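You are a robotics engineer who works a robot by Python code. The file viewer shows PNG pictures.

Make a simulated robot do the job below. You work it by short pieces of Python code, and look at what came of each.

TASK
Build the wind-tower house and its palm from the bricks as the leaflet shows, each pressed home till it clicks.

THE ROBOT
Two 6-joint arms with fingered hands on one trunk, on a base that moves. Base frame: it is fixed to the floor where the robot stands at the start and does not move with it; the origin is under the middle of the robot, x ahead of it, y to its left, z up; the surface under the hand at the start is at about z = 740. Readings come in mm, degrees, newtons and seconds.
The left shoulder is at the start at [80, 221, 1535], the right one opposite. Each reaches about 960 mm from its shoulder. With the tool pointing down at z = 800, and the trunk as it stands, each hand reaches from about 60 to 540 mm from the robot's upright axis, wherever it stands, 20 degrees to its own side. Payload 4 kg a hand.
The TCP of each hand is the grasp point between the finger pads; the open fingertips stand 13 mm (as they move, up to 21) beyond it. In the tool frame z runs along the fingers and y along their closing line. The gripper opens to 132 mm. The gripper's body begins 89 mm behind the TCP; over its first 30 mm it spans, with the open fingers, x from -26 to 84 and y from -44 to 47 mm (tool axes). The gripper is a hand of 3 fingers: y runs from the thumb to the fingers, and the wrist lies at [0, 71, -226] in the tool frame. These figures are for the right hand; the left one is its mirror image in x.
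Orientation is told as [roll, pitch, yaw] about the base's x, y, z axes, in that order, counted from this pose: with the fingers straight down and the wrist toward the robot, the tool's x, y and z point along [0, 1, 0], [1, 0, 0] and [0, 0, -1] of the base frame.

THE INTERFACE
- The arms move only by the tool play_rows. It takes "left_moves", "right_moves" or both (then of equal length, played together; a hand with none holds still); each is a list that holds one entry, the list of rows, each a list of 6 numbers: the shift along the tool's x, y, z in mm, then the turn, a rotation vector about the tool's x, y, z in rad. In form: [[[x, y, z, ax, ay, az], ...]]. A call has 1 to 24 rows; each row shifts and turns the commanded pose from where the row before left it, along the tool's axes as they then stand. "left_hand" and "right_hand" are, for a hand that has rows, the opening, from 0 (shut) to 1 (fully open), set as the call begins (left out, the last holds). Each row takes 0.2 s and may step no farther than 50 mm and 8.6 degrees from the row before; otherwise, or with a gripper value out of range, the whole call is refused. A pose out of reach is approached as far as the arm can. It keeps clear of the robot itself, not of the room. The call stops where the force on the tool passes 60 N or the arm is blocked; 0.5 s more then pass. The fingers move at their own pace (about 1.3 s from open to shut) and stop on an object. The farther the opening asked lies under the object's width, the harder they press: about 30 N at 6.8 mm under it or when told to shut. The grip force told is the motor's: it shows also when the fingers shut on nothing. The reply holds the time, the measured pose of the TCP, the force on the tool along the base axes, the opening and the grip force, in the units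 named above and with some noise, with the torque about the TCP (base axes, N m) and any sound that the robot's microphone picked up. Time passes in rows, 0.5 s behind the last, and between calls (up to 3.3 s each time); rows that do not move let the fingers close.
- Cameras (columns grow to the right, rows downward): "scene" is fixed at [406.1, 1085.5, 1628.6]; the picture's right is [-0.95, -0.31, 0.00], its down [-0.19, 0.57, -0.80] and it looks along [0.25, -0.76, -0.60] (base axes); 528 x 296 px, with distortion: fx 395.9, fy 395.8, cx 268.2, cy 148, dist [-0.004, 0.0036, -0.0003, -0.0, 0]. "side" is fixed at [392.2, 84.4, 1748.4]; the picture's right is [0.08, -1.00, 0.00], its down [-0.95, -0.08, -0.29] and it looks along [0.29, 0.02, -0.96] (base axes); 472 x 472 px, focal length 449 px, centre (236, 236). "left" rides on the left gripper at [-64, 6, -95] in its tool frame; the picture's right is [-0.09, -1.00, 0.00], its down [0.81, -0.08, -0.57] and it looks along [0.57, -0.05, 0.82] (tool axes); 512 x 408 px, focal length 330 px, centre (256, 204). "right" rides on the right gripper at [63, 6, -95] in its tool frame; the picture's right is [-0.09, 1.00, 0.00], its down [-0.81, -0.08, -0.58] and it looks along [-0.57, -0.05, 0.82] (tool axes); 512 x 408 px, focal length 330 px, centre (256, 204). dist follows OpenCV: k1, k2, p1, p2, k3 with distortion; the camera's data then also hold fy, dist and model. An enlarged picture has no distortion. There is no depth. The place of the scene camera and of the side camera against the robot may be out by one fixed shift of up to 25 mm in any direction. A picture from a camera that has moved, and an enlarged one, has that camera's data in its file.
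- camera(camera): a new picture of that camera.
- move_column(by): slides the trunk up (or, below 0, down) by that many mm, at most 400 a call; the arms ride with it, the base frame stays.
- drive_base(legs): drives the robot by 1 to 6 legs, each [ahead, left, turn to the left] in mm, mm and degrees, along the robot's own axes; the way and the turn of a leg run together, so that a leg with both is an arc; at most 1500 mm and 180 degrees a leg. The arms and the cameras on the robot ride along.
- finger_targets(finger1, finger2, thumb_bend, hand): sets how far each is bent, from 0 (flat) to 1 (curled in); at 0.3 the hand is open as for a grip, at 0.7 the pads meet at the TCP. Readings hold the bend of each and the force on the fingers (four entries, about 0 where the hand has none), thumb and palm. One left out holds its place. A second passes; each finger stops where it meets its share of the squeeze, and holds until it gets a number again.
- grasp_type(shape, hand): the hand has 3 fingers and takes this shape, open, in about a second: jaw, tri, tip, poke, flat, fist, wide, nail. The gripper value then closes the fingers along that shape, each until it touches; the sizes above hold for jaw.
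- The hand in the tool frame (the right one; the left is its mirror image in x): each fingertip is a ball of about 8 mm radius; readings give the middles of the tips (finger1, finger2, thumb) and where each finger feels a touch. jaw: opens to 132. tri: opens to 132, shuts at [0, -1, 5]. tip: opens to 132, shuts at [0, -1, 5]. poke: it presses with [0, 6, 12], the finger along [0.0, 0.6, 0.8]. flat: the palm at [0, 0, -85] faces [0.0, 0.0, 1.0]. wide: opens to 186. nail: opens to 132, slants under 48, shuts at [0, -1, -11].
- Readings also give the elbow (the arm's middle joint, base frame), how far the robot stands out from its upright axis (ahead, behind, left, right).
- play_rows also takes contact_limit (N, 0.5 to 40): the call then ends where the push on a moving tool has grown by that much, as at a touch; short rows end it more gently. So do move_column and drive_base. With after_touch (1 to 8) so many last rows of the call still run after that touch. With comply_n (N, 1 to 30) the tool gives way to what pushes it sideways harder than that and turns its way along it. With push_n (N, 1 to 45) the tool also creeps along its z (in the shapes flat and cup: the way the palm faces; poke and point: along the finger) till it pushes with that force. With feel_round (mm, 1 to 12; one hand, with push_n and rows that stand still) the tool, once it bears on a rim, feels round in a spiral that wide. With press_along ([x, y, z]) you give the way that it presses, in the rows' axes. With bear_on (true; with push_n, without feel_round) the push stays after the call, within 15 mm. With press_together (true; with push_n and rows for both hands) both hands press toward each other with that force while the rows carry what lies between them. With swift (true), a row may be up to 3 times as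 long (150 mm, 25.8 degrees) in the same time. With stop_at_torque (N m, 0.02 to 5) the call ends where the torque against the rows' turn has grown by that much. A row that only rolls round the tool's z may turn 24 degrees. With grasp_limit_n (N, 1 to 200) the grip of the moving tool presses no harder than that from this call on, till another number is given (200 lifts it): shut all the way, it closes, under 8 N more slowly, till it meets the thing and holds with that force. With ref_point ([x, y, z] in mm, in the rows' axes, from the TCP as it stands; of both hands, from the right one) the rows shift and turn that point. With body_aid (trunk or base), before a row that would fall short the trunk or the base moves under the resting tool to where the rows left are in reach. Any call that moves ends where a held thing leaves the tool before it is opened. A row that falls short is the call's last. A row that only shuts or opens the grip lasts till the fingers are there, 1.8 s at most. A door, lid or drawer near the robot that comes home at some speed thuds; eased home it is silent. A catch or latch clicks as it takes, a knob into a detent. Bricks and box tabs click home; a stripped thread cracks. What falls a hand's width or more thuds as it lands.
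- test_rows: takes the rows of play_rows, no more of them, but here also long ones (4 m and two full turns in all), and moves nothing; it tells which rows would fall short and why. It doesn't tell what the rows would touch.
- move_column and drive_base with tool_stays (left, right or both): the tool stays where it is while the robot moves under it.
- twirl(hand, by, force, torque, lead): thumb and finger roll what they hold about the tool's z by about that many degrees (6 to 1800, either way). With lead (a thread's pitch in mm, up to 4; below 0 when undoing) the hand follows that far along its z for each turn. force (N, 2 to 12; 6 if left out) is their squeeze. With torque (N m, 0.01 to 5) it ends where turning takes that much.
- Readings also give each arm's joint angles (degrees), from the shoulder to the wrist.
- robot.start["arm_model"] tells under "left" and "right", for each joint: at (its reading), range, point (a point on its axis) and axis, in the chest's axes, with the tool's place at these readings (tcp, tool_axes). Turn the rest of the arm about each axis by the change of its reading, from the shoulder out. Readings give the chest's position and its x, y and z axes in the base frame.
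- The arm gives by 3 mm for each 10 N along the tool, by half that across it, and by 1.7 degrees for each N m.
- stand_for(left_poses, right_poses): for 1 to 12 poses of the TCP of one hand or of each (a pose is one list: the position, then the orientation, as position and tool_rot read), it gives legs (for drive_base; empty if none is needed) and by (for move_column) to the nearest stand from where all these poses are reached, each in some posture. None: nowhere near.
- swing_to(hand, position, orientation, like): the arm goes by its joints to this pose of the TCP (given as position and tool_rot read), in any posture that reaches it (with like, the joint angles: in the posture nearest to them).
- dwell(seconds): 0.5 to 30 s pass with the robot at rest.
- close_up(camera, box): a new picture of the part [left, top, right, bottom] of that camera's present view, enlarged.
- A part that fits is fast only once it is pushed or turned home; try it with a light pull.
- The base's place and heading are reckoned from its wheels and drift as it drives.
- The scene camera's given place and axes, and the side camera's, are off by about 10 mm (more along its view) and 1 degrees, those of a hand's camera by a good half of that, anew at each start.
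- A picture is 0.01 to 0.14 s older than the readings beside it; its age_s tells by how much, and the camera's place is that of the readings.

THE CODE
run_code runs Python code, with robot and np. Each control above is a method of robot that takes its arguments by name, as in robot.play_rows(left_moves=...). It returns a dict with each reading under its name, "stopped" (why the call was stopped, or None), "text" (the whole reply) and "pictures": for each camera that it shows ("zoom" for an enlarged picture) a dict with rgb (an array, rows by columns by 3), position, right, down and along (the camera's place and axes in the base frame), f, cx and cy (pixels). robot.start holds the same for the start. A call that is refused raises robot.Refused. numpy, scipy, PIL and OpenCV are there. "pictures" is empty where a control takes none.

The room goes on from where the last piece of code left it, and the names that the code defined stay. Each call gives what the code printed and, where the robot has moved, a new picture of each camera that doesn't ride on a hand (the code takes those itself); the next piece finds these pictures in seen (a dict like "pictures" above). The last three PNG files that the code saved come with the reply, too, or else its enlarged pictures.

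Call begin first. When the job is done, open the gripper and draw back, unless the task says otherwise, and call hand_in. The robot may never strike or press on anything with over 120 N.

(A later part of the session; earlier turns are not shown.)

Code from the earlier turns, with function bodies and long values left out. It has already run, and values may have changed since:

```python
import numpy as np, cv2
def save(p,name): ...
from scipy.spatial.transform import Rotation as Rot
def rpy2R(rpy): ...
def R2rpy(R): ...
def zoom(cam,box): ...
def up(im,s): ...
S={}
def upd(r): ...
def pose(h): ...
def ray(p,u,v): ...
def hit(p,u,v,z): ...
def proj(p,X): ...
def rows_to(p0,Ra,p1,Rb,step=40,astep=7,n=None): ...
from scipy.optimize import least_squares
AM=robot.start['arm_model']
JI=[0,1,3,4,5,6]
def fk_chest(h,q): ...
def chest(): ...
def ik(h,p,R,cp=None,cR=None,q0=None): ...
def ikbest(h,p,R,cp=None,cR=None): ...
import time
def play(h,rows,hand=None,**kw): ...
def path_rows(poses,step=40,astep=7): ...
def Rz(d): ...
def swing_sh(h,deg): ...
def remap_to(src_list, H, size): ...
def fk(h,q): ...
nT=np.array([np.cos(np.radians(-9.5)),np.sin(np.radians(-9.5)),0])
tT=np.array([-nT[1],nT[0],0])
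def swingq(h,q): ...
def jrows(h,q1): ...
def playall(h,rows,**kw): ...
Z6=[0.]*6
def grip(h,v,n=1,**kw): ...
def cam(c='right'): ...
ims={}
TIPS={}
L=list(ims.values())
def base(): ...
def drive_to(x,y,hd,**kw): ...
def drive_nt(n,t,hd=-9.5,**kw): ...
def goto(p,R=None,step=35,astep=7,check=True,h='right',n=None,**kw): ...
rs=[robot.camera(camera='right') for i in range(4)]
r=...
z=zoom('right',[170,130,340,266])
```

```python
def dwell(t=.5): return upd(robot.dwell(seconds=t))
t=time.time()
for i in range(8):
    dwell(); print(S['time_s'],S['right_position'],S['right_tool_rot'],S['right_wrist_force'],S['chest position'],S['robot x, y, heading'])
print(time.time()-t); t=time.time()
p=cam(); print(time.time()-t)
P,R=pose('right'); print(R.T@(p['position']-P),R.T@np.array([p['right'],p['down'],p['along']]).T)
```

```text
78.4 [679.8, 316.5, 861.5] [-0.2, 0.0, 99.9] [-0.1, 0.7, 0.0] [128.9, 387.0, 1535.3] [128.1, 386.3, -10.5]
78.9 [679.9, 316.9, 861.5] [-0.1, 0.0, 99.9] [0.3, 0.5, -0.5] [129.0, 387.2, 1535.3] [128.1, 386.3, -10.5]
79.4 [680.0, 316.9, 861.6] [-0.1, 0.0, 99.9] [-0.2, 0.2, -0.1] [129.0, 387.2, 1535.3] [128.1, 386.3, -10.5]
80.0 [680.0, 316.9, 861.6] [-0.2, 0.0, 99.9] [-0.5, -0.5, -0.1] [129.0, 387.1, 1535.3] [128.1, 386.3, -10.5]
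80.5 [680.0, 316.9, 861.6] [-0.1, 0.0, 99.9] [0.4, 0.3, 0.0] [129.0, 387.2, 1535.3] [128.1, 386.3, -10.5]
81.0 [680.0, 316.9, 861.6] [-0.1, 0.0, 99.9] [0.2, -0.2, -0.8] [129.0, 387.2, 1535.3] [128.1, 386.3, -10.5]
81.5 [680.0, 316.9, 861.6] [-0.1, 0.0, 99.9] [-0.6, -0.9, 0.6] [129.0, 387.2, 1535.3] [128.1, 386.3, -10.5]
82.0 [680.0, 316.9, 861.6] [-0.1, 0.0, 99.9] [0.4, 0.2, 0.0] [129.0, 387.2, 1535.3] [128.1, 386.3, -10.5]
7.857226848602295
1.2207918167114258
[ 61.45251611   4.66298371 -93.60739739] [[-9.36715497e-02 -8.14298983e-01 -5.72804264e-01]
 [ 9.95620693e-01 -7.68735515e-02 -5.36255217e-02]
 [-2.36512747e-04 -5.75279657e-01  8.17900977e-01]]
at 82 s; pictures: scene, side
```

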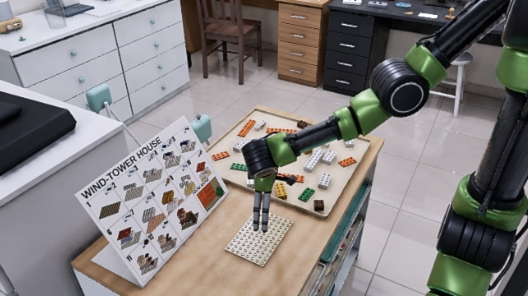

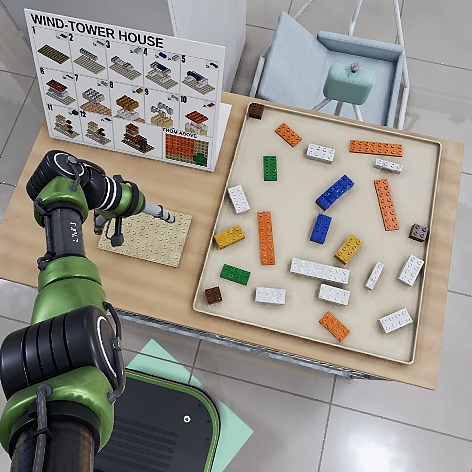

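```python
from scipy import ndimage as ndi
def T_(R,t):
    T=np.eye(4); T[:3,:3]=R; T[:3,3]=t; return T
def Tv(v): return T_(Rot.from_rotvec(v[3:]).as_matrix(),v[:3])
def vT(T): return np.r_[T[:3,3],Rot.from_matrix(T[:3,:3]).as_rotvec()]
inv=np.linalg.inv
def ap(T,X): return np.asarray(X,float)@T[:3,:3].T+T[:3,3]
def camT(p):
    M=np.array([p['right'],p['down'],p['along']]).T; u,_,vt=np.linalg.svd(M); return T_(u@vt,p['position'])
def pj(p,Xc): return np.stack([p['cx']+p['f']*Xc[...,0]/Xc[...,2],p['cy']+p['f']*Xc[...,1]/Xc[...,2]],-1)
def sample(im,uv):
    # uv in continuous px coords (pixel centre at +0.5)
    return cv2.remap(im,(uv[...,0]-.5).astype(np.float32),(uv[...,1]-.5).astype(np.float32),cv2.INTER_CUBIC,borderMode=cv2.BORDER_REPLICATE)
def patch(p,Tco,X,half=8,res=.15):
    g=np.arange(-half,half+1e-6,res); gx,gy=np.meshgrid(g,g)
    P=np.stack([X[0]+gx,X[1]+gy,X[2]+0*gx],-1)
    return sample(p['rgb'].astype(np.float32),pj(p,ap(Tco,P)))
PIT=16.
def pnp(p,X,uv,T0):
    f=lambda v:(pj(p,ap(T0@Tv(v),X))-uv).ravel()
    s=least_squares(f,np.zeros(6),x_scale=[1,1,1,.01,.01,.01]); return T0@Tv(s.x),s.fun
p=cam()
Tw=T_(Rz(-98.6),[644,428,750])
X=np.array([[8,8,0],[8,120,0],[184,120,0],[184,24,0.]]); uv=np.array([[828,149],[686,423],[246,326],[257,44]])/2
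Tco,e=pnp(p,X,uv,inv(camT(p))@Tw); print(e.round(2)); Tw=camT(p)@Tco; print(Tw.round(3))
z=zoom('right',[200,30,328,132])
ims=[patch(z,Tco,[16*i+8,16*j+8,0],res=.1) for i in(4,5,6) for j in (1,2)]
save(up(np.clip(np.hstack(ims),0,255).astype(np.uint8),1.5),'a.png')
```

```text
[-0.02  0.01 -0.21  0.09  0.39  0.25 -0.13 -0.26]
[[-1.78000e-01  9.84000e-01  3.00000e-03  6.57555e+02]
 [-9.84000e-01 -1.78000e-01 -0.00000e+00  4.24249e+02]
 [ 1.00000e-03 -3.00000e-03  1.00000e+00  7.37110e+02]
 [ 0.00000e+00  0.00000e+00  0.00000e+00  1.00000e+00]]
at 82 s; pictures: a.png
```

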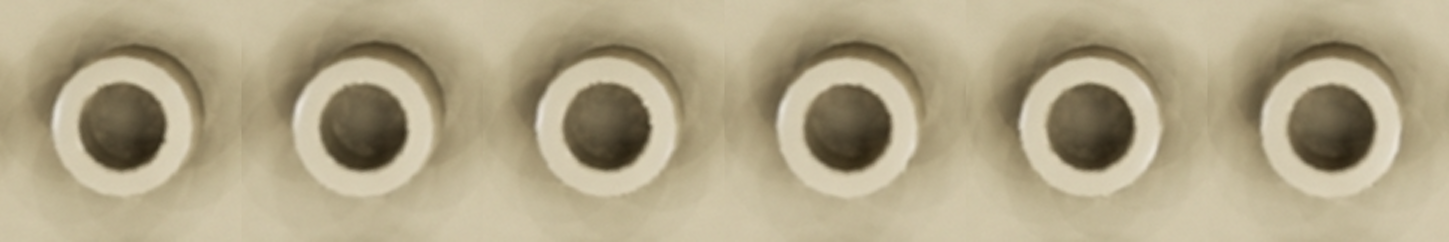

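```python
RIN,ROUT=2.9/16,4.68/16
_K={}
def kern(res,pit):
    key=(res,round(pit,2))
    if key not in _K:
        n=int(np.ceil((ROUT*pit+.8)/res)); g=np.arange(-n,n+1)*res; gx,gy=np.meshgrid(g,g); r=np.hypot(gx,gy)+1e-9
        wi=np.exp(-.5*((r-RIN*pit)/.22)**2); wi/=wi.sum()
        wo=np.exp(-.5*((r-ROUT*pit)/.22)**2); wo/=wo.sum()
        c2=(gx*gx-gy*gy)/r/r; s2=2*gx*gy/r/r
        w=.6*wi+.4*wo
        _K[key]=(n,(w*c2).astype(np.float32),(w*s2).astype(np.float32))
    return _K[key]
def find_stud(p,Tco,X,search=2.5,res=.15):
    n,kc,ks=kern(res,PIT); m=int(search/res)+1
    g=np.arange(-n-m,n+m+1)*res; gx,gy=np.meshgrid(g,g)
    Xc=ap(Tco,np.stack([X[0]+gx,X[1]+gy,X[2]+0*gx],-1))
    if Xc[...,2].min()<20: return None
    uv=pj(p,Xc); hh,ww=p['rgb'].shape[:2]
    c=uv[m:-m,m:-m]
    if c[...,0].min()<0 or c[...,1].min()<0 or c[...,0].max()>ww or c[...,1].max()>hh: return None
    if 'lg' not in p: p['lg']=np.sqrt(p['rgb'].astype(np.float32)+10)*16
    im=cv2.GaussianBlur(sample(p['lg'],uv),(0,0),1.0)
    dx=cv2.Sobel(im,cv2.CV_32F,1,0)/8; dy=cv2.Sobel(im,cv2.CV_32F,0,1)/8
    a=(dx*dx-dy*dy).sum(-1); b=(2*dx*dy).sum(-1); mag=(dx*dx+dy*dy).sum(-1)
    s0=max(np.percentile(mag,88),1.0)
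    nr=np.sqrt(mag*(mag+s0))+1e-6
    sc=cv2.matchTemplate((a/nr).astype(np.float32),kc,cv2.TM_CCORR)+cv2.matchTemplate((b/nr).astype(np.float32),ks,cv2.TM_CCORR)
    iy,ix=np.unravel_index(sc.argmax(),sc.shape)
    if min(iy,ix)==0 or max(iy,ix)==2*m: return None
    ox=.5*(sc[iy,ix-1]-sc[iy,ix+1])/(sc[iy,ix-1]-2*sc[iy,ix]+sc[iy,ix+1]); oy=.5*(sc[iy-1,ix]-sc[iy+1,ix])/(sc[iy-1,ix]-2*sc[iy,ix]+sc[iy+1,ix])
    d=np.array([ix-m+ox,iy-m+oy,0])*res
    return pj(p,ap(Tco,np.array(X)+d)),float(sc[iy,ix]),d[:2]
def grid(ni,nj,z=0): return np.array([[PIT*(i+.5),PIT*(j+.5),z] for i in range(ni) for j in range(nj)])
def detect(p,Tco,Xs,search=2.5,thr=.35):
    o=[]
    for k,X in enumerate(Xs):
        r=find_stud(p,Tco,X,search)
        if r is not None and r[1]>thr: o.append((k,r[0],r[1]))
    return np.array([a[0] for a in o],int),np.array([a[1] for a in o]).reshape(-1,2),np.array([a[2] for a in o])
def rpnp(p,X,uv,T0):
    f=lambda v:(pj(p,ap(T0@Tv(v),X))-uv).ravel()
    s=least_squares(f,np.zeros(6),x_scale=[1,1,1,.01,.01,.01],loss='cauchy',f_scale=.5); return T0@Tv(s.x),s.fun.reshape(-1,2)
G=grid(12,8)
t=time.time()
k,uv,sc=detect(p,Tco,G); print(len(k),sc.round(2),time.time()-t)
T1,e=rpnp(p,G[k],uv,Tco); print(e.std(0),np.abs(e).max()); print((camT(p)@T1).round(3))
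k,uv,sc=detect(z,T1,G); T2,e=rpnp(z,G[k],uv,T1); print(len(k),sc.round(2),e.std(0)); print((camT(p)@T2).round(3))
```

```text
93 [0.67 0.69 0.66 0.64 0.64 0.63 0.6  0.58 0.69 0.7  0.68 0.64 0.63 0.63
 0.61 0.57 0.67 0.7  0.7  0.67 0.65 0.61 0.6  0.57 0.69 0.72 0.7  0.67
 0.65 0.64 0.59 0.59 0.68 0.74 0.7  0.7  0.67 0.64 0.62 0.58 0.71 0.75
 0.73 0.67 0.65 0.64 0.61 0.58 0.71 0.74 0.7  0.68 0.67 0.64 0.6  0.6
 0.69 0.73 0.72 0.69 0.66 0.65 0.64 0.6  0.73 0.74 0.71 0.68 0.66 0.65
 0.63 0.59 0.7  0.72 0.68 0.67 0.63 0.62 0.61 0.71 0.69 0.67 0.64 0.64
 0.62 0.58 0.66 0.66 0.63 0.62 0.61 0.59 0.58] 1.103607416152954
[0.04611911 0.03584594] 0.123788515579065
[[-1.76000e-01  9.84000e-01  0.00000e+00  6.57598e+02]
 [-9.84000e-01 -1.76000e-01 -5.00000e-03  4.23879e+02]
 [-5.00000e-03 -1.00000e-03  1.00000e+00  7.38335e+02]
 [ 0.00000e+00  0.00000e+00  0.00000e+00  1.00000e+00]]
12 [0.79 0.78 0.77 0.8  0.78 0.77 0.8  0.79 0.78 0.8  0.78 0.76] [0.04317789 0.02722658]
[[-1.76000e-01  9.84000e-01 -1.00000e-03  6.57586e+02]
 [-9.84000e-01 -1.76000e-01 -4.00000e-03  4.23896e+02]
 [-4.00000e-03  0.00000e+00  1.00000e+00  7.38036e+02]
 [ 0.00000e+00  0.00000e+00  0.00000e+00  1.00000e+00]]
at 82 s; pictures: none, as the robot has not moved
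```

```python
def toR(R):
    if np.ndim(R)==0: return rpy2R([0,0,R])
    if np.ndim(R)==1: return rpy2R(R)
    return R
def ikr(p,R,cp=None,cR=None,h='right'):
    R=toR(R)
    if cp is None: cp=chest()[0]
    if cR is None: cR=chest()[1]
    sh=cp+cR@np.array(AM[h]['point'][1]); d=cR.T@(np.array(p)-sh); az=np.degrees(np.arctan2(d[1],d[0]))
    y=cR.T@R[:,1]; yw=(np.degrees(np.arctan2(y[1],y[0]))-az+180)%360-180
    q0=[az if h=='left' else -az,20,0,65,-40*np.sin(np.radians(yw)),-80,-.8*yw]
    return ik(h,p,R,cp,cR,q0)
def margin(q,h='right'):
    return min(min(q[i]-AM[h]['range'][i][0],AM[h]['range'][i][1]-q[i]) for i in JI)
def jgoto(p,R,zmin=None,fine=True):
    R=toR(R); q,e=ikr(p,R)
    if e>1: raise Exception(f'no ik {e} {q}')
    q0=np.array(S['right_joint angles'])
    zs=[fk('right',q0+(q-q0)*s)[0][2] for s in np.linspace(0,1,15)]
    if zmin is None: zmin=min(zs[0],zs[-1])-25
    if min(zs)<zmin: raise Exception(f'path sinks to {min(zs)}')
    rows=jrows('right',q)
    r=playall('right',rows)
    if fine and not r['stopped']: r=goto(p,R,check=False)
    return r
r=upd(robot.move_column(by=-80)) if False else None
PC=np.array([708,320,0.])
CP=[([0,0,830],[0,0,80]),([10,10,805],[0,0,120]),([0,-10,850],[0,0,160]),([-20,0,830],[12,0,130]),([0,10,840],[0,15,100]),([-10,0,830],[-15,-10,90]),([-20,0,840],[0,0,55]),([-20,0,840],[0,0,-45]),([-20,0,810],[0,0,-80]),([-20,10,850],[10,10,-100]),([-20,-10,830],[-12,-12,-110])]
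for dz in (0,-80,-150):
    print(dz)
    for d,o in CP:
        q,e=ikr(PC+d,o,chest()[0]+[0,0,dz]); print(d,o,round(e),q.round())
```

```text
0
[0, 0, 830] [0, 0, 80] 42 [-33.  45.   0.  12. -33. -79. -44.]
[10, 10, 805] [0, 0, 120] 35 [-34.  42.   0.  12. -48. -57. -67.]
[0, -10, 850] [0, 0, 160] 0 [ -31.   25.    0.   47.  -35.  -46. -121.]
[-20, 0, 830] [12, 0, 130] 24 [-36.  43.   0.  12. -47. -62. -83.]
[0, 10, 840] [0, 15, 100] 49 [-39.  44.   0.  12. -51. -80. -50.]
[-10, 0, 830] [-15, -10, 90] 0 [-33.  29.   0.  37. -35. -71. -48.]
[-20, 0, 840] [0, 0, 55] 39 [-32.  46.   0.  12. -21. -89. -27.]
[-20, 0, 840] [0, 0, -45] 25 [-22.  45.   0.  12.  33. -81.  44.]
[-20, 0, 810] [0, 0, -80] 17 [-20.  41.   0.  12.  47. -61.  64.]
[-20, 10, 850] [10, 10, -100] 0 [-19.  19.   0.  54.  54. -57.  82.]
[-20, -10, 830] [-12, -12, -110] 20 [-22.  44.   0.  12.  37. -53. 105.]
-80
[0, 0, 830] [0, 0, 80] 3 [-33.  51.   0.  12. -33. -87. -48.]
[10, 10, 805] [0, 0, 120] 0 [-35.  39.   0.  31. -43. -71. -81.]
[0, -10, 850] [0, 0, 160] 0 [ -31.   21.    0.   68.  -29.  -60. -131.]
[-20, 0, 830] [12, 0, 130] 0 [-36.  36.   0.  39. -42. -79. -99.]
[0, 10, 840] [0, 15, 100] 9 [-40.  49.   0.  12. -50. -87. -56.]
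[-10, 0, 830] [-15, -10, 90] 0 [-33.  22.   0.  63. -33. -86. -59.]
[-20, 0, 840] [0, 0, 55] 1 [-32.  51.   0.  12. -21. -98. -30.]
[-20, 0, 840] [0, 0, -45] 0 [-21.  39.   0.  37.  33. -99.  55.]
[-20, 0, 810] [0, 0, -80] 0 [-20.  30.   0.  47.  41. -80.  81.]
[-20, 10, 850] [10, 10, -100] 0 [-19.  15.   0.  74.  48. -67.  95.]
[-20, -10, 830] [-12, -12, -110] 0 [-22.  35.   0.  42.  31. -73. 119.]
-150
[0, 0, 830] [0, 0, 80] 0 [ -33.   39.    0.   47.  -34. -107.  -61.]
[10, 10, 805] [0, 0, 120] 0 [-35.  32.   0.  55. -40. -84. -92.]
[0, -10, 850] [0, 0, 160] 0 [ -31.   21.    0.   80.  -26.  -70. -137.]
[-20, 0, 830] [12, 0, 130] 0 [ -36.   32.    0.   58.  -41.  -90. -109.]
[0, 10, 840] [0, 15, 100] 0 [ -40.   39.    0.   43.  -52. -102.  -72.]
[-10, 0, 830] [-15, -10, 90] 0 [-33.  21.   0.  76. -33. -97. -65.]
[-20, 0, 840] [0, 0, 55] 15 [ -31.   44.    0.   37.  -23. -115.  -38.]
[-20, 0, 840] [0, 0, -45] 0 [ -21.   34.    0.   56.   35. -112.   63.]
[-20, 0, 810] [0, 0, -80] 0 [-20.  27.   0.  64.  40. -91.  91.]
[-20, 10, 850] [10, 10, -100] 0 [-19.  14.   0.  86.  45. -75. 104.]
[-20, -10, 830] [-12, -12, -110] 0 [-22.  32.   0.  60.  29. -85. 126.]
at 82 s; pictures: none, as the robot has not moved
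```

```python
r=goto([650,300,900],100)
r=drive_nt(118,420,hd=base()[2]); print(base(),S['right_position'],S['time_s'])
r=upd(robot.move_column(by=-60,tool_stays='right')); print(r['stopped'],S['right_position'],S['chest position'],S['right_joint angles'])
for d,o in CP:
    q,e=ikr(PC+d,o); print(d,o,round(e),q.round())
```

```text
[183.7 394.4 -10.1] [705.5, 310.2, 899.2] 84.8
None [708.6, 310.8, 898.7] [185.4, 395.6, 1475.2] [-34.9, 22.0, 0.0, 71.6, -39.5, -102.2, -81.0]
[0, 0, 830] [0, 0, 80] 0 [ -34.   31.    0.   45.  -33. -100.  -55.]
[10, 10, 805] [0, 0, 120] 0 [-36.  25.   0.  50. -41. -77. -84.]
[0, -10, 850] [0, 0, 160] 0 [ -32.   12.    0.   78.  -29.  -61. -130.]
[-20, 0, 830] [12, 0, 130] 0 [ -38.   24.    0.   55.  -42.  -83. -100.]
[0, 10, 840] [0, 15, 100] 0 [-42.  33.   0.  39. -50. -96. -63.]
[-10, 0, 830] [-15, -10, 90] 0 [-34.  13.   0.  73. -33. -88. -58.]
[-20, 0, 840] [0, 0, 55] 0 [ -33.   31.    0.   47.  -22. -112.  -34.]
[-20, 0, 840] [0, 0, -45] 0 [ -22.   26.    0.   56.   34. -104.   58.]
[-20, 0, 810] [0, 0, -80] 0 [-20.  19.   0.  61.  41. -82.  83.]
[-20, 10, 850] [10, 10, -100] 0 [-19.   6.   0.  82.  48. -67.  95.]
[-20, -10, 830] [-12, -12, -110] 0 [-22.  23.   0.  59.  30. -76. 122.]
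at 86 s; pictures: scene, side
```

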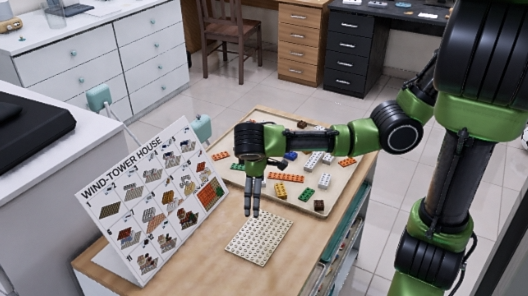

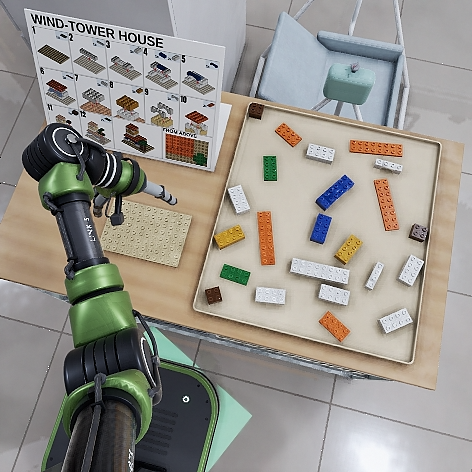

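```python
def toolT(): p,R=pose('right'); return T_(R,p)
CAL=[]
for d,o in CP:
    try: r=jgoto(PC+d,o,zmin=790)
    except Exception as e: print('skip',d,o,e); continue
    if r['stopped']: break
    dwell(); p=cam(); CAL.append((toolT(),p,list(S['right_joint angles'])))
    print(d,o,(pose('right')[0]-PC-d).round(1),S['right_tool_rot'],(inv(toolT())@camT(p))[:3,3].round(2))
L=[c[1]['rgb'] for c in CAL]; L+=[L[0]*0]*(12-len(L))
save(np.vstack([np.hstack(L[i:i+4]) for i in(0,4,8)]),'a.png')
```

```text
[0, 0, 830] [0, 0, 80] [ 0.3  0.  -2. ] [0.0, 0.0, 79.6] [ 62.06   6.3  -95.1 ]
[10, 10, 805] [0, 0, 120] [ 0.9  1.1 -0.8] [0.2, -0.3, 120.1] [ 63.04   3.79 -95.26]
[0, -10, 850] [0, 0, 160] [0.6 0.6 1.6] [-0.3, -0.1, 160.0] [ 63.42   4.14 -94.23]
[-20, 0, 830] [12, 0, 130] [ 0.2 -0.2  0.7] [12.1, 0.1, 130.2] [ 61.97   4.21 -95.03]
[0, 10, 840] [0, 15, 100] [-1.  -0.5  1.3] [-0.2, 15.2, 99.8] [ 61.65   6.13 -94.73]
[-10, 0, 830] [-15, -10, 90] [-1.2 -0.4 -0.5] [-14.9, -10.1, 89.8] [ 61.81   6.67 -93.52]
[-20, 0, 840] [0, 0, 55] [ 0.  -1.5  1.6] [-0.1, 0.0, 55.3] [ 62.67   6.24 -93.71]
[-20, 0, 840] [0, 0, -45] [ 0.7  0.8 -0.7] [-0.3, 0.0, -45.2] [ 64.16   6.56 -95.24]
[-20, 0, 810] [0, 0, -80] [ 0.2 -0.1 -0.1] [0.2, 0.2, -79.9] [ 63.97   6.23 -94.5 ]
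[-20, 10, 850] [10, 10, -100] [-0.1  1.8  0.7] [10.3, 10.0, -99.8] [ 64.04   6.81 -95.06]
[-20, -10, 830] [-12, -12, -110] [-0.9  1.5 -0.6] [-12.4, -12.0, -110.1] [ 65.44   5.71 -95.42]
at 134 s; pictures: scene, side
```

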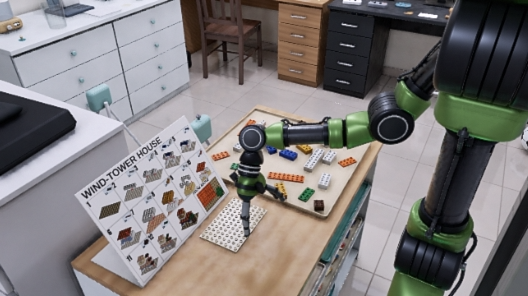

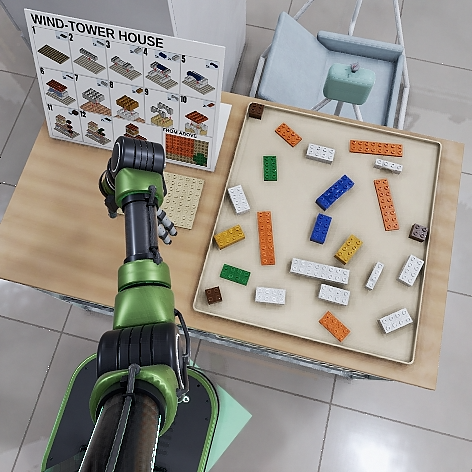

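```python
L=[cv2.resize(c[1]['rgb'],(384,306),interpolation=cv2.INTER_AREA) for c in CAL]
for i,(T,p,q) in enumerate(CAL):
    Tco=inv(camT(p))@Tw
    c=pj(p,ap(Tco,[[0,0,0],[192,0,0],[192,128,0],[0,128,0]]))*.75
    cv2.polylines(L[i],[c.astype(np.int32)],True,(255,0,0),1); cv2.putText(L[i],str(i),(5,25),0,1,(255,255,0),2)
L+=[L[0]*0]*(12-len(L))
save(np.vstack([np.hstack(L[i:i+4]) for i in(0,4,8)]),'b.png')
for c in CAL: print(c[2])
```

```text
[-34.6, 30.3, 0.0, 46.3, -32.4, -100.2, -54.1]
[-36.4, 24.5, 0.0, 51.5, -40.9, -76.9, -84.0]
[-32.2, 11.1, 0.0, 79.0, -29.0, -61.3, -130.4]
[-38.1, 23.4, 0.0, 56.9, -41.8, -83.8, -100.7]
[-42.5, 31.7, 0.0, 41.3, -50.0, -97.6, -63.0]
[-34.5, 12.4, 0.0, 73.8, -32.6, -88.5, -57.2]
[-33.1, 29.6, 0.0, 49.6, -21.9, -112.9, -34.7]
[-22.1, 25.1, 0.0, 56.7, 33.6, -103.8, 59.0]
[-20.5, 18.2, 0.0, 62.1, 40.7, -82.3, 83.6]
[-19.7, 5.0, 0.0, 83.3, 47.6, -66.3, 95.1]
[-22.4, 22.6, 0.0, 59.7, 30.1, -76.6, 122.2]
at 134 s; pictures: b.png
```

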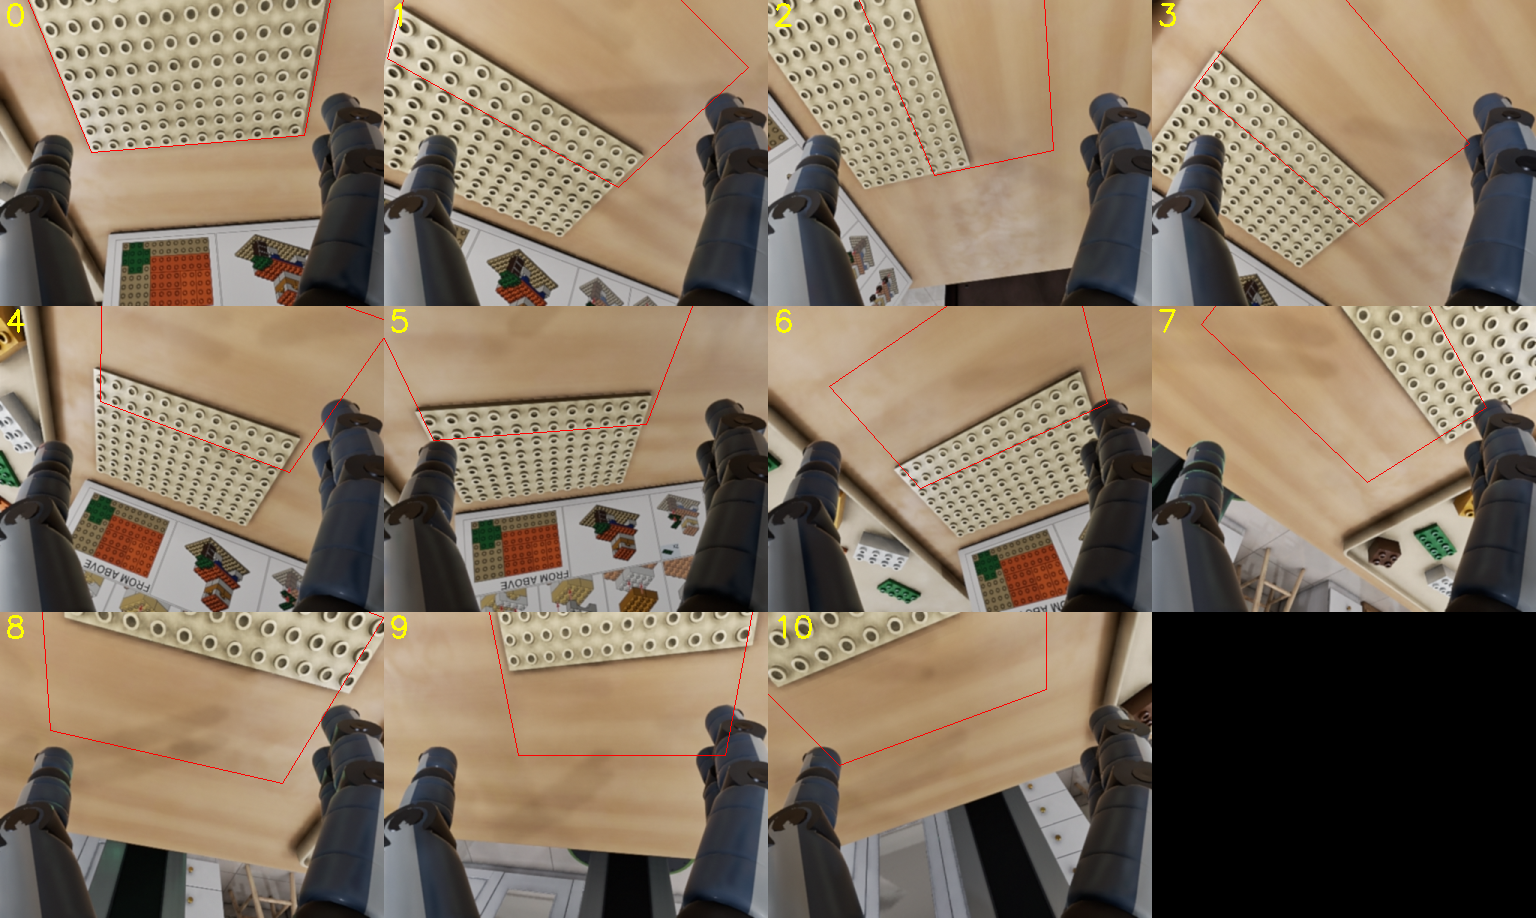

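```python
LOG=[]
def upd(r):
    for k,v in r.items():
        if k not in('pictures','text'): S[k]=v
    if 'text' in r:
        LOG.append(r['text'])
        for l in r['text'].split('\n'):
            if any(w in l.lower() for w in('sound','click','thud','heard','crack')): print('  >>',l)
    return r
def fit_plate(p,Tco,Xs=None,searches=(7,2.5,1.2),thr=.45):
    Xs=G if Xs is None else Xs
    for s in searches:
        k,uv,sc=detect(p,Tco,Xs,s,thr)
        if len(k)<5: return None
        Tco,e=rpnp(p,Xs[k],uv,Tco)
    ok=np.linalg.norm(e,axis=1)<.6
    Tco,e=rpnp(p,Xs[k[ok]],uv[ok],Tco)
    return Tco,k[ok],uv[ok],e
Tw1=Tw@T_(np.eye(3),[0,96,0])
OB=[]
for i,(T,p,q) in enumerate(CAL):
    r=fit_plate(p,inv(camT(p))@(Tw if i==0 else Tw1))
    if r is None: print(i,'none'); OB.append(None); continue
    W=camT(p)@r[0]; OB.append(r); print(i,len(r[1]),r[3].std().round(3),W[:3,3].round(1),Rot.from_matrix(W[:3,:3]).as_euler('xyz',degrees=True).round(2))
```

```text
0 80 0.039 [658.3 422.4 738.6] [ 7.0000e-02  2.4000e-01 -1.0008e+02]
1 81 0.043 [746.6 404.4 738.5] [ -0.14   0.32 -98.88]
2 82 0.038 [743.2 408.  737.9] [ -0.22   0.16 -98.88]
3 82 0.039 [744.9 403.6 737.4] [-2.000e-02  2.000e-01 -9.896e+01]
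4 94 0.042 [747.8 399.3 739.4] [ 2.000e-02  2.200e-01 -9.887e+01]
5 82 0.045 [750.3 402.9 740. ] [ 4.000e-02  3.000e-01 -9.895e+01]
6 77 0.044 [747.5 412.1 737.6] [  0.17   0.13 -99.04]
7 22 0.037 [752.8 409.8 738. ] [ 1.700e-01 -8.000e-02 -9.904e+01]
8 none
9 7 0.022 [751.5 401.9 737.4] [ -0.93  -0.33 -98.95]
10 none
at 134 s; pictures: none, as the robot has not moved
```

```python
Tw1=camT(CAL[1][1])@OB[1][0]
for i in (8,10):
    p=CAL[i][1]; r=fit_plate(p,inv(camT(p))@camT(CAL[7][1])@OB[7][0]@T_(np.eye(3),[0,0,0]),searches=(7,4,2,1.2))
    if r is not None:
        W=camT(p)@r[0]; print(i,len(r[1]),W[:3,3].round(1)); OB[i]=r
def he(items,mode,X0,W0,fixs=None):
    def f(v):
        X=X0@Tv(v[:6]); W=W0@Tv(v[6:12]); s=v[12] if fixs is None else fixs; o=[]
        for A,Tco,c,wt in items:
            M=Tco.copy(); M[:3,3]*=s
            E=inv(W)@A@X@M
            o+=list(ap(E,c*s)-c*s)+list(Rot.from_matrix(E[:3,:3]).as_rotvec()*150*wt)
        return np.array(o)
    s=least_squares(f,np.r_[np.zeros(12),1],x_scale=[1,1,1,.01,.01,.01]*2+[.01])
    return X0@Tv(s.x[:6]),W0@Tv(s.x[6:12]),s.x[12],s.fun.reshape(-1,6)
ids=[i for i in range(1,11) if OB[i] is not None]
Xn=inv(CAL[0][0])@camT(CAL[0][1]); Xn[:3,3]=[63,6,-95]
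np.set_printoptions(suppress=True,linewidth=150)
for mode in('tool','cam'):
    items=[(CAL[i][0] if mode=='tool' else camT(CAL[i][1])@inv(Xn),OB[i][0],G[OB[i][1]].mean(0),1 if len(OB[i][1])>20 else .3) for i in ids]
    X,W,s,res=he(items,mode,Xn,Tw1)
    print(mode,'scale',s,'pitch',16*s,'X',X[:3,3].round(2),np.degrees(Rot.from_matrix(X[:3,:3]@Xn[:3,:3].T).as_rotvec()).round(2),'W',W[:3,3].round(1),Rot.from_matrix(W[:3,:3]).as_euler('xyz',degrees=True).round(2)); print(res.round(2))
```

```text
tool scale 0.9178050717909233 pitch 14.684881148654773 X [ 56.02   7.12 -96.15] [0.25 0.13 1.52] W [745.2 397.7 755.3] [   0.08    0.05 -100.46]
[[-1.71  1.27 -3.21 -0.33 -0.15 -0.38]
 [-2.54 -2.92  1.45 -0.16  0.02 -0.58]
 [ 0.91 -1.53 -1.49  0.68 -0.83 -0.08]
 [ 2.9   2.69  2.19  1.39  0.27  0.07]
 [ 4.99  0.77  0.68 -1.13  0.96  0.17]
 [-3.77 -0.8   0.73 -0.16 -0.38 -0.13]
 [-2.79  1.33 -0.34 -0.21  0.22  0.09]
 [ 2.01 -0.81 -0.02 -0.86  0.1  -0.  ]]
cam scale 0.9099873050839338 pitch 14.55979688134294 X [ 55.55   7.47 -93.96] [0.28 0.02 1.64] W [746.  396.8 754.3] [   0.08    0.06 -100.52]
[[-0.9   1.51 -2.72 -0.15  0.05 -0.02]
 [-2.21 -2.73  1.16 -0.1   0.08 -0.03]
 [ 1.02 -0.88 -1.13  0.96 -0.7   0.03]
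 [ 2.44  2.46  1.88  1.11  0.08  0.13]
 [ 3.67  1.41  0.24 -0.97  0.89 -0.18]
 [-3.75 -1.52 -0.18 -0.13 -0.44 -0.44]
 [-2.97  1.05  0.26 -0.31  0.11 -0.43]
 [ 2.7  -1.3   0.49 -0.99  0.14  0.02]]
at 134 s; pictures: none, as the robot has not moved
```

```python
r=jgoto([700,300,870],[0,0,100],zmin=800)
Tw1=camT(CAL[1][1])@OB[1][0]
TR=[]
for d in ([700,300,870],[750,300,870],[700,350,870],[650,300,870],[700,250,870],[700,300,920],[700,300,820],[740,300,820],[700,300,870]):
    r=goto(d,100,step=20)
    if r['stopped']: break
    dwell(); p=cam(); o=fit_plate(p,inv(camT(p))@Tw1)
    TR.append((toolT(),p,o,list(S['right_joint angles']),chest()))
    W=camT(p)@o[0]; print(d,pose('right')[0],len(o[1]),W[:3,3].round(1),Rot.from_matrix(W[:3,:3]).as_euler('xyz',degrees=True).round(2))
```

```text
[700, 300, 870] [700.9 298.9 871.4] 95 [747.9 400.6 738.5] [  0.01   0.28 -99.03]
[750, 300, 870] [750.1 301.  868.3] 96 [748.4 402.5 738.3] [  0.     0.28 -98.99]
[700, 350, 870] [699.6 349.3 870.4] 86 [746.2 402.8 738.5] [ -0.11   0.34 -98.97]
[650, 300, 870] [649.  300.5 870.2] 74 [746.4 402.2 739. ] [  0.02   0.23 -98.93]
[700, 250, 870] [702.  249.9 870.4] 93 [747.7 401.6 738. ] [ -0.07   0.27 -98.99]
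[700, 300, 920] [698.5 300.1 920.4] 96 [747.5 403.4 738.7] [  0.02   0.36 -98.95]
[700, 300, 820] [700.9 299.5 819.5] 94 [747.9 401.8 737.6] [  0.03   0.31 -99.07]
[740, 300, 820] [741.9 300.9 820.8] 96 [747.  400.3 738.5] [  0.05   0.32 -98.97]
[700, 300, 870] [699.  300.6 869.3] 96 [747.7 402.1 738.8] [ -0.03   0.32 -98.93]
at 165 s; pictures: scene, side
```

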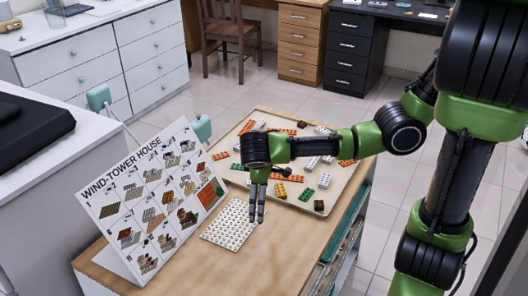

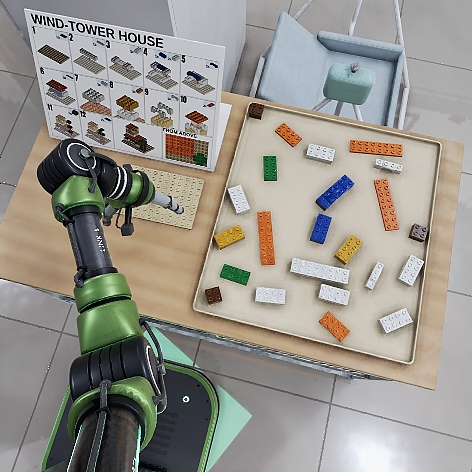

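```python
def fit_plate2(p,Tco):
    Gx=np.array([[16*(i+.5),16*(j+.5),0] for i in range(-2,14) for j in range(-2,10)])
    r=fit_plate(p,Tco,Gx,searches=(8,2.5,1.2))
    if r is None: return None
    T,k,uv,e=r; ij=np.round(Gx[k,:2]/16-.5).astype(int)
    best=max(((((ij[:,0]-a>=0)&(ij[:,0]-a<12)&(ij[:,1]-b>=0)&(ij[:,1]-b<8)).sum()-.1*(abs(a)+abs(b))),a,b) for a in(-1,0,1) for b in(-1,0,1))
    return fit_plate(p,T@T_(np.eye(3),[16*best[1],16*best[2],0]),searches=(1.2,))
for i in range(1,11):
    p=CAL[i][1]; W0=Tw1.copy()
    if i>=7: W0[:3,3]+=[8,-8,0]
    r=fit_plate2(p,inv(camT(p))@W0); OB[i]=r
    if r: print(i,len(r[1]),(camT(p)@r[0])[:3,3].round(1))
ids=[i for i in range(1,11) if OB[i] is not None]
for mode in('tool','cam'):
    dat=[(CAL[i][0],CAL[i][1],OB[i]) for i in ids]+[t[:3] for t in TR]
    items=[(A if mode=='tool' else camT(p)@inv(Xn),o[0],G[o[1]].mean(0),1 if len(o[1])>20 else .3) for A,p,o in dat]
    X,W,s,res=he(items,mode,Xn,Tw1)
    print(mode,'scale',s,'pitch',16*s,'X',X[:3,3].round(2),np.degrees(Rot.from_matrix(X[:3,:3]@Xn[:3,:3].T).as_rotvec()).round(2),'W',W[:3,3].round(1),Rot.from_matrix(W[:3,:3]).as_euler('xyz',degrees=True).round(2)); print(res.round(2))
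```

```text
1 81 [746.6 404.4 738.5]
2 82 [743.2 408.  737.9]
3 82 [744.9 403.6 737.4]
4 94 [747.8 399.3 739.4]
5 82 [750.3 402.9 740. ]
6 83 [745.  396.3 737.6]
7 32 [734.5 396.5 737.7]
8 14 [733.2 400.4 737. ]
9 19 [735.7 404.4 737.4]
tool scale 1.0083794392196905 pitch 16.13407102751505 X [  70.58    6.67 -108.48] [ 0.2   0.15 -0.48] W [738.8 402.4 750. ] [ -0.01   0.02 -98.56]
[[-1.04 -0.16 -0.27 -0.21  0.04 -0.12]
 [-0.5  -0.19  0.09 -0.04  0.08 -0.32]
 [-0.42 -0.09  0.16 -0.06 -0.    0.04]
 [ 0.06  0.2   0.78  0.24 -0.    0.14]
 [ 0.54 -0.43  0.06  0.12 -0.02  0.23]
 [ 0.45 -0.08  0.36  0.08 -0.17  0.12]
 [ 0.41 -0.01 -0.69  0.13  0.05  0.35]
 [ 0.13  0.28 -0.03  0.14 -0.03 -0.02]
 [-0.24  0.75 -0.06 -0.08 -0.05  0.01]
 [ 0.52  0.16  1.55  0.18  0.07 -0.1 ]
 [ 0.25  0.58 -0.49 -0.05  0.12 -0.11]
 [ 0.27  0.8  -0.65 -0.35  0.16 -0.1 ]
 [ 0.1  -0.32 -0.39 -0.45 -0.06 -0.11]
 [-0.32  0.75  0.71  0.22  0.02  0.1 ]
 [-0.05 -1.26 -0.72 -0.04  0.21 -0.12]
 [ 0.41 -0.47 -0.11  0.04 -0.22 -0.01]
 [ 0.15  0.2  -0.12  0.02 -0.18 -0.01]
 [-0.71 -0.72 -0.17 -0.05 -0.18 -0.  ]]
cam scale 1.0076346913942866 pitch 16.122155062308586 X [  70.4     7.2  -107.24] [ 0.24  0.09 -0.24] W [740.1 402.  748.5] [ -0.01   0.03 -98.73]
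[[-0.1   0.03  0.52 -0.11  0.12  0.23]
 [-0.25  0.06 -0.19  0.03 -0.01  0.21]
 [-0.23  0.8   0.66  0.21 -0.05  0.14]
 [-0.26  0.01  0.59 -0.08 -0.24  0.16]
 [-0.62  0.26 -0.32  0.1  -0.09 -0.11]
 [ 0.52 -0.74 -0.55 -0.01 -0.22 -0.2 ]
 [ 0.16 -0.24 -0.02  0.06  0.04 -0.19]
 [ 0.24  0.14 -0.11  0.13 -0.01 -0.01]
 [ 0.42  0.28  0.45 -0.18  0.01  0.03]
 [ 1.21  0.6  -0.08  0.05 -0.03 -0.16]
 [-0.45  0.51 -0.16  0.03 -0.02 -0.05]
 [-0.31 -1.03 -0.04 -0.26  0.15 -0.01]
 [-0.33 -0.65  0.54  0.07 -0.15  0.11]
 [-0.03 -0.12 -0.88 -0.16 -0.06 -0.07]
 [-1.34 -0.04 -0.25  0.06  0.19  0.05]
 [-0.04  0.3  -0.62  0.11  0.05 -0.28]
 [ 1.67 -0.48  0.37  0.14  0.09 -0.01]
 [-0.27  0.32  0.09 -0.05  0.09  0.09]]
at 165 s; pictures: none, as the robot has not moved
```

```python
Xs_=[]
for mode in('tool','cam'):
    items=[(A if mode=='tool' else camT(p)@inv(Xn),o[0],G[o[1]].mean(0),1 if len(o[1])>20 else .3) for A,p,o in dat]
    X,W,s,res=he(items,mode,Xn,Tw1,fixs=1.); Xs_.append((X,W)); print(X[:3,3].round(2),np.degrees(Rot.from_matrix(X[:3,:3]@Xn[:3,:3].T).as_rotvec()).round(2),W[:3,3].round(1),res.std(0).round(2))
XC=Xs_[0][0].copy(); XC[:3,3]=(Xs_[0][0][:3,3]+Xs_[1][0][:3,3])/2
WP=Xs_[0][1]
def draw_tips(p,im,s=1):
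    for t in S['right_fingertips']:
        c=ap(inv(XC),t); u=pj(p,c)*s; cv2.circle(im,(int(u[0]),int(u[1])),int(8*p['f']*s/c[2]),(255,0,0),1)
grip('right',.3,2); p=zoom('right',[128,80,384,284]); im=up(p['rgb'],2); draw_tips(p,im,2); save(im,'c.png'); print(S['right_fingertips'])
```

```text
[  70.      6.67 -107.46] [ 0.19  0.16 -0.49] [738.5 401.7 750.7] [0.45 0.59 0.58 0.19 0.11 0.15]
[  69.87    7.18 -106.31] [ 0.24  0.1  -0.24] [739.8 401.4 749.2] [0.68 0.52 0.44 0.12 0.11 0.14]
[[12.4, 27.1, 4.7], [-12.3, 27.7, 5.4], [0.2, -28.7, 4.3]]
at 167 s; pictures: scene, side, c.png
```

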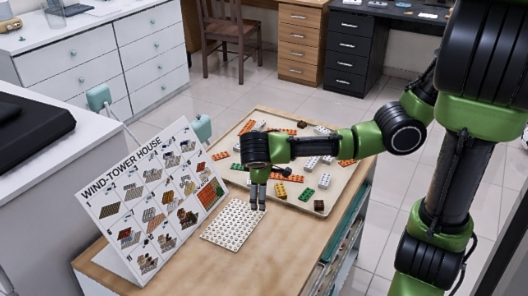

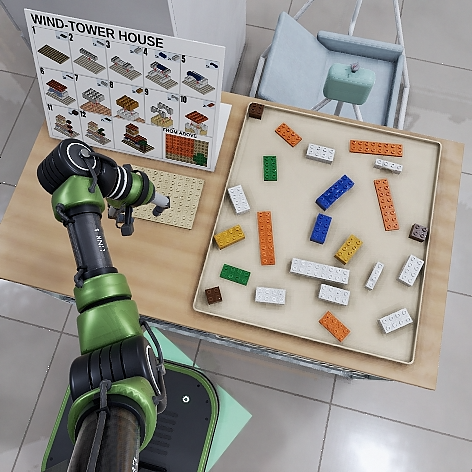

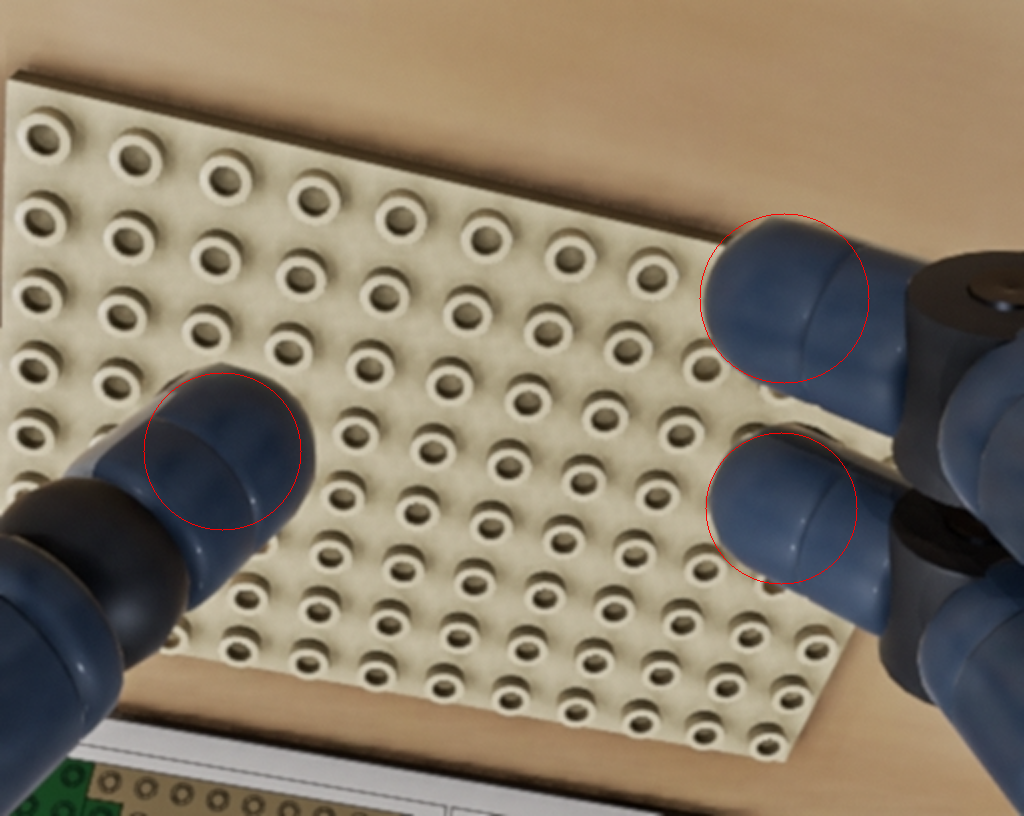

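```python
def camW(): return toolT()@XC
p=cam(); Tco=fit_plate(p,inv(camW())@WP,searches=(3,1.2))[0]
z=zoom('right',[120,100,222,182])
def face(p,Tco,o,a,b,la,lb,res=.05):
    ga=np.arange(la[0],la[1],res); gb=np.arange(lb[0],lb[1],res); A,B=np.meshgrid(ga,gb)
    P=np.array(o)+A[...,None]*np.array(a)+B[...,None]*np.array(b)
    return np.clip(sample(p['rgb'].astype(np.float32),pj(p,ap(Tco,P))),0,255).astype(np.uint8)
im=face(z,Tco,[192,0,0],[-1,0,0],[0,0,-1],(-5,45),(-5,16)); 
for mm in range(-5,16): cv2.line(im,(0,int((mm+5)/.05)),(30 if mm%5 else 60,int((mm+5)/.05)),(255,0,0),1)
prof=im[:,400:900].mean((1,2)); g=np.gradient(ndi.gaussian_filter1d(prof,3))
from scipy.signal import find_peaks
pk=find_peaks(np.abs(g),height=.3)[0]; print([(round(k*.05-5,2),round(g[k],2)) for k in pk])
save(im,'a.png'); save(up(z['rgb'],2),'b.png')
```

```text
[(np.float64(-4.05), np.float64(0.9)), (np.float64(-2.5), np.float64(0.39)), (np.float64(3.7), np.float64(-5.43)), (np.float64(5.2), np.float64(-0.51)), (np.float64(7.85), np.float64(-0.56)), (np.float64(8.75), np.float64(-0.56)), (np.float64(11.3), np.float64(1.09)), (np.float64(13.7), np.float64(0.54)), (np.float64(15.6), np.float64(0.37))]
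at 167 s; pictures: a.png, b.png
```

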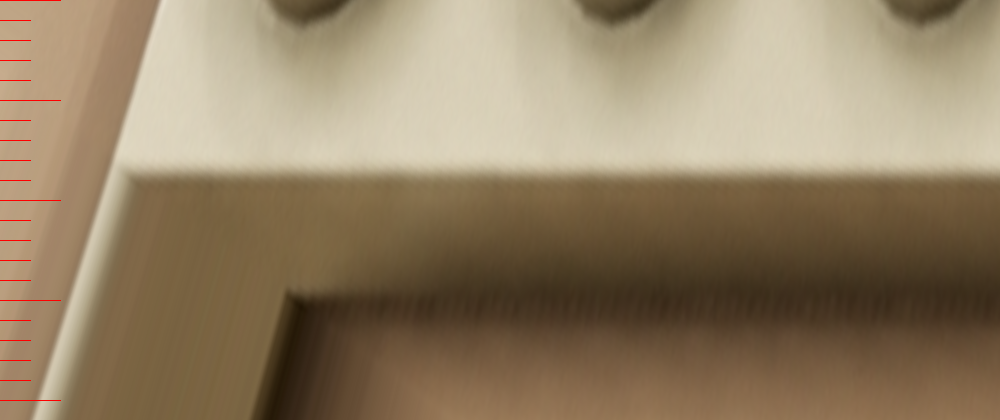

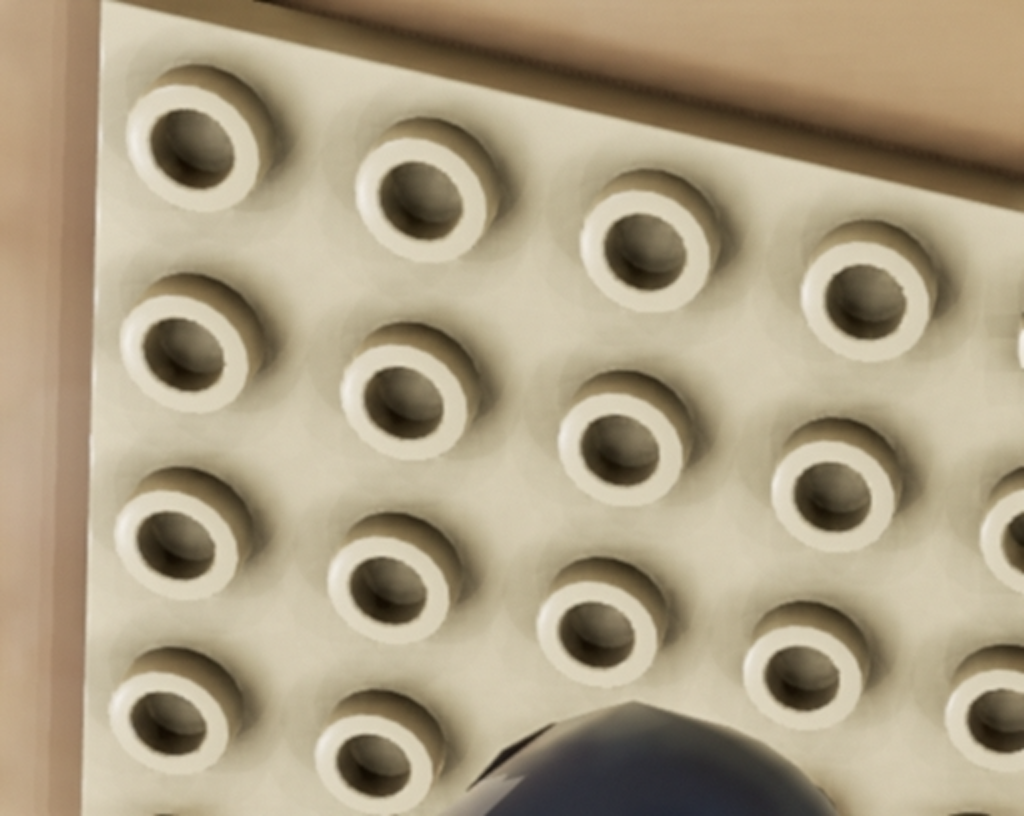

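```python
def F(): return np.array(S['right_wrist_force'])
def st(r=None): print('pos',S['right_position'],S['right_tool_rot'],'F',S['right_wrist_force'],'T',S['right_ft_torque'],'w',S['right_grip_width'],'gf',S['right_gripper_force'],'' if r is None else r['stopped'])
def yawof(W): return np.degrees(np.arctan2(W[1,0],W[0,0]))
def level(W): return T_(Rz(yawof(W)),W[:3,3])
WP=level(camW()@Tco); WP_shift=WP.copy(); print(WP[:3,3],yawof(WP))
grip('right',.6)
c=ap(WP,[96,48,0]); yw=yawof(WP)+180
r=goto(c+[0,0,30],yw); st(r)
r=goto(c+[0,0,6],yw,step=2,check=False,contact_limit=3); st(r); print(S['right_fingertips'],S['right_finger forces'])
```

```text
[737.8648997  402.67806677 750.0127603 ] -98.54632463913684
Traceback (most recent call last):
  File "code31", line 8, in <module>
    r=goto(c+[0,0,30],yw); st(r)
  File "code17", line 10, in goto
    if 'every row' not in t: raise Exception(t)
                             ^^^^^^^^^^^^^^^^^^
Exception: right hand would fall short: row 3, 4 (row 3: the arm is stretched; short by 7.0 mm and 1.0 degrees; the last pose is in reach with the trunk moved by -200.0 mm; with body_aid the robot looks for a place from which the rows are in reach)
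right fingertips at the last pose, as now bent (base frame): [[766.0, 347.0, 775.0], [790.0, 344.0, 775.0], [764.0, 251.0, 776.0]]
at 168 s; pictures: scene, side
```

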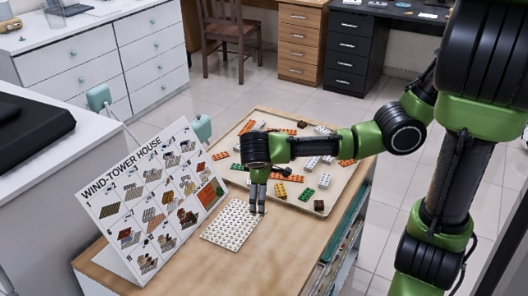

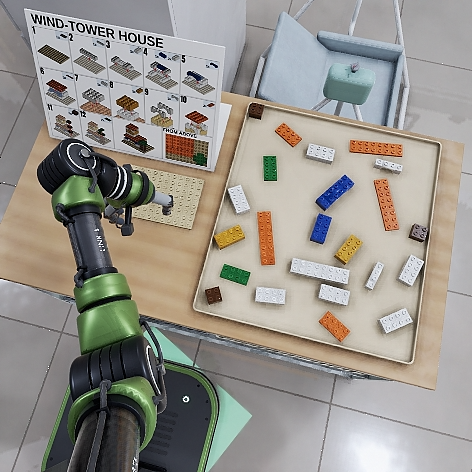

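```python
r=goto([720,300,820],100)
r=upd(robot.move_column(by=-110,tool_stays='right')); st(r); print(S['chest position'],S['right_joint angles'])
r=goto(c+[0,0,30],yw); st(r); print(S['right_joint angles'])
r=goto(c+[0,0,4],yw,step=2,check=False,contact_limit=3); st(r); print(S['right_fingertips'],S['right_finger forces']); print(r['text'][:300])
```

```text
pos [721.4, 296.6, 820.7] [0.2, -0.1, 99.7] F [1.0, -0.1, 0.0] T [-0.01, 0.01, 0.01] w 78.6 gf 0.0 None
[184.9, 396.9, 1366.1] [-32.8, 23.1, 0.0, 75.1, -40.3, -104.6, -85.3]
pos [769.2, 300.5, 779.1] [-0.1, 0.2, 81.5] F [1.0, 0.3, -0.5] T [-0.01, -0.02, 0.02] w 78.6 gf 0.1 None
[-30.7, 38.0, 0.0, 43.5, -35.2, -101.2, -61.8]
STOPPED stopped in row 11 (right hand): the force on the tool changed by as much as was asked; the commanded pose now lies on the row's line, as far along as the tool got
pos [771.3, 301.6, 764.1] [-0.2, 0.4, 81.4] F [0.1, -0.4, 1.8] T [-0.07, -0.01, 0.04] w 80.8 gf 0.1 stopped in row 11 (right hand): the force on the tool changed by as much as was asked; the commanded pose now lies on the row's line, as far along as the tool got
[[11.9, 46.8, 5.0], [-12.6, 46.8, 4.5], [-0.4, -49.2, 4.2]] [0.0, 0.2, 0.0, 0.1, 1.1, 0.0]
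time_s: 176.0
left_position: [350.3, 832.3, 528.1]
left_tool_rot: [0.0, -21.2, 77.8]
left_wrist_force: [0.4, -0.3, 0.9]
left_ft_torque: [-0.01, 0.02, 0.02]
left_grip_width: 131.8
left_gripper_force: 0.1
left_shape: jaw
left_bend: [0.3, 0.3, 0.3]
left_finger forces: [0.0, 0.0, 0.1, 0.1, 0.0, 0.1]
lef
at 176 s; pictures: scene, side
```

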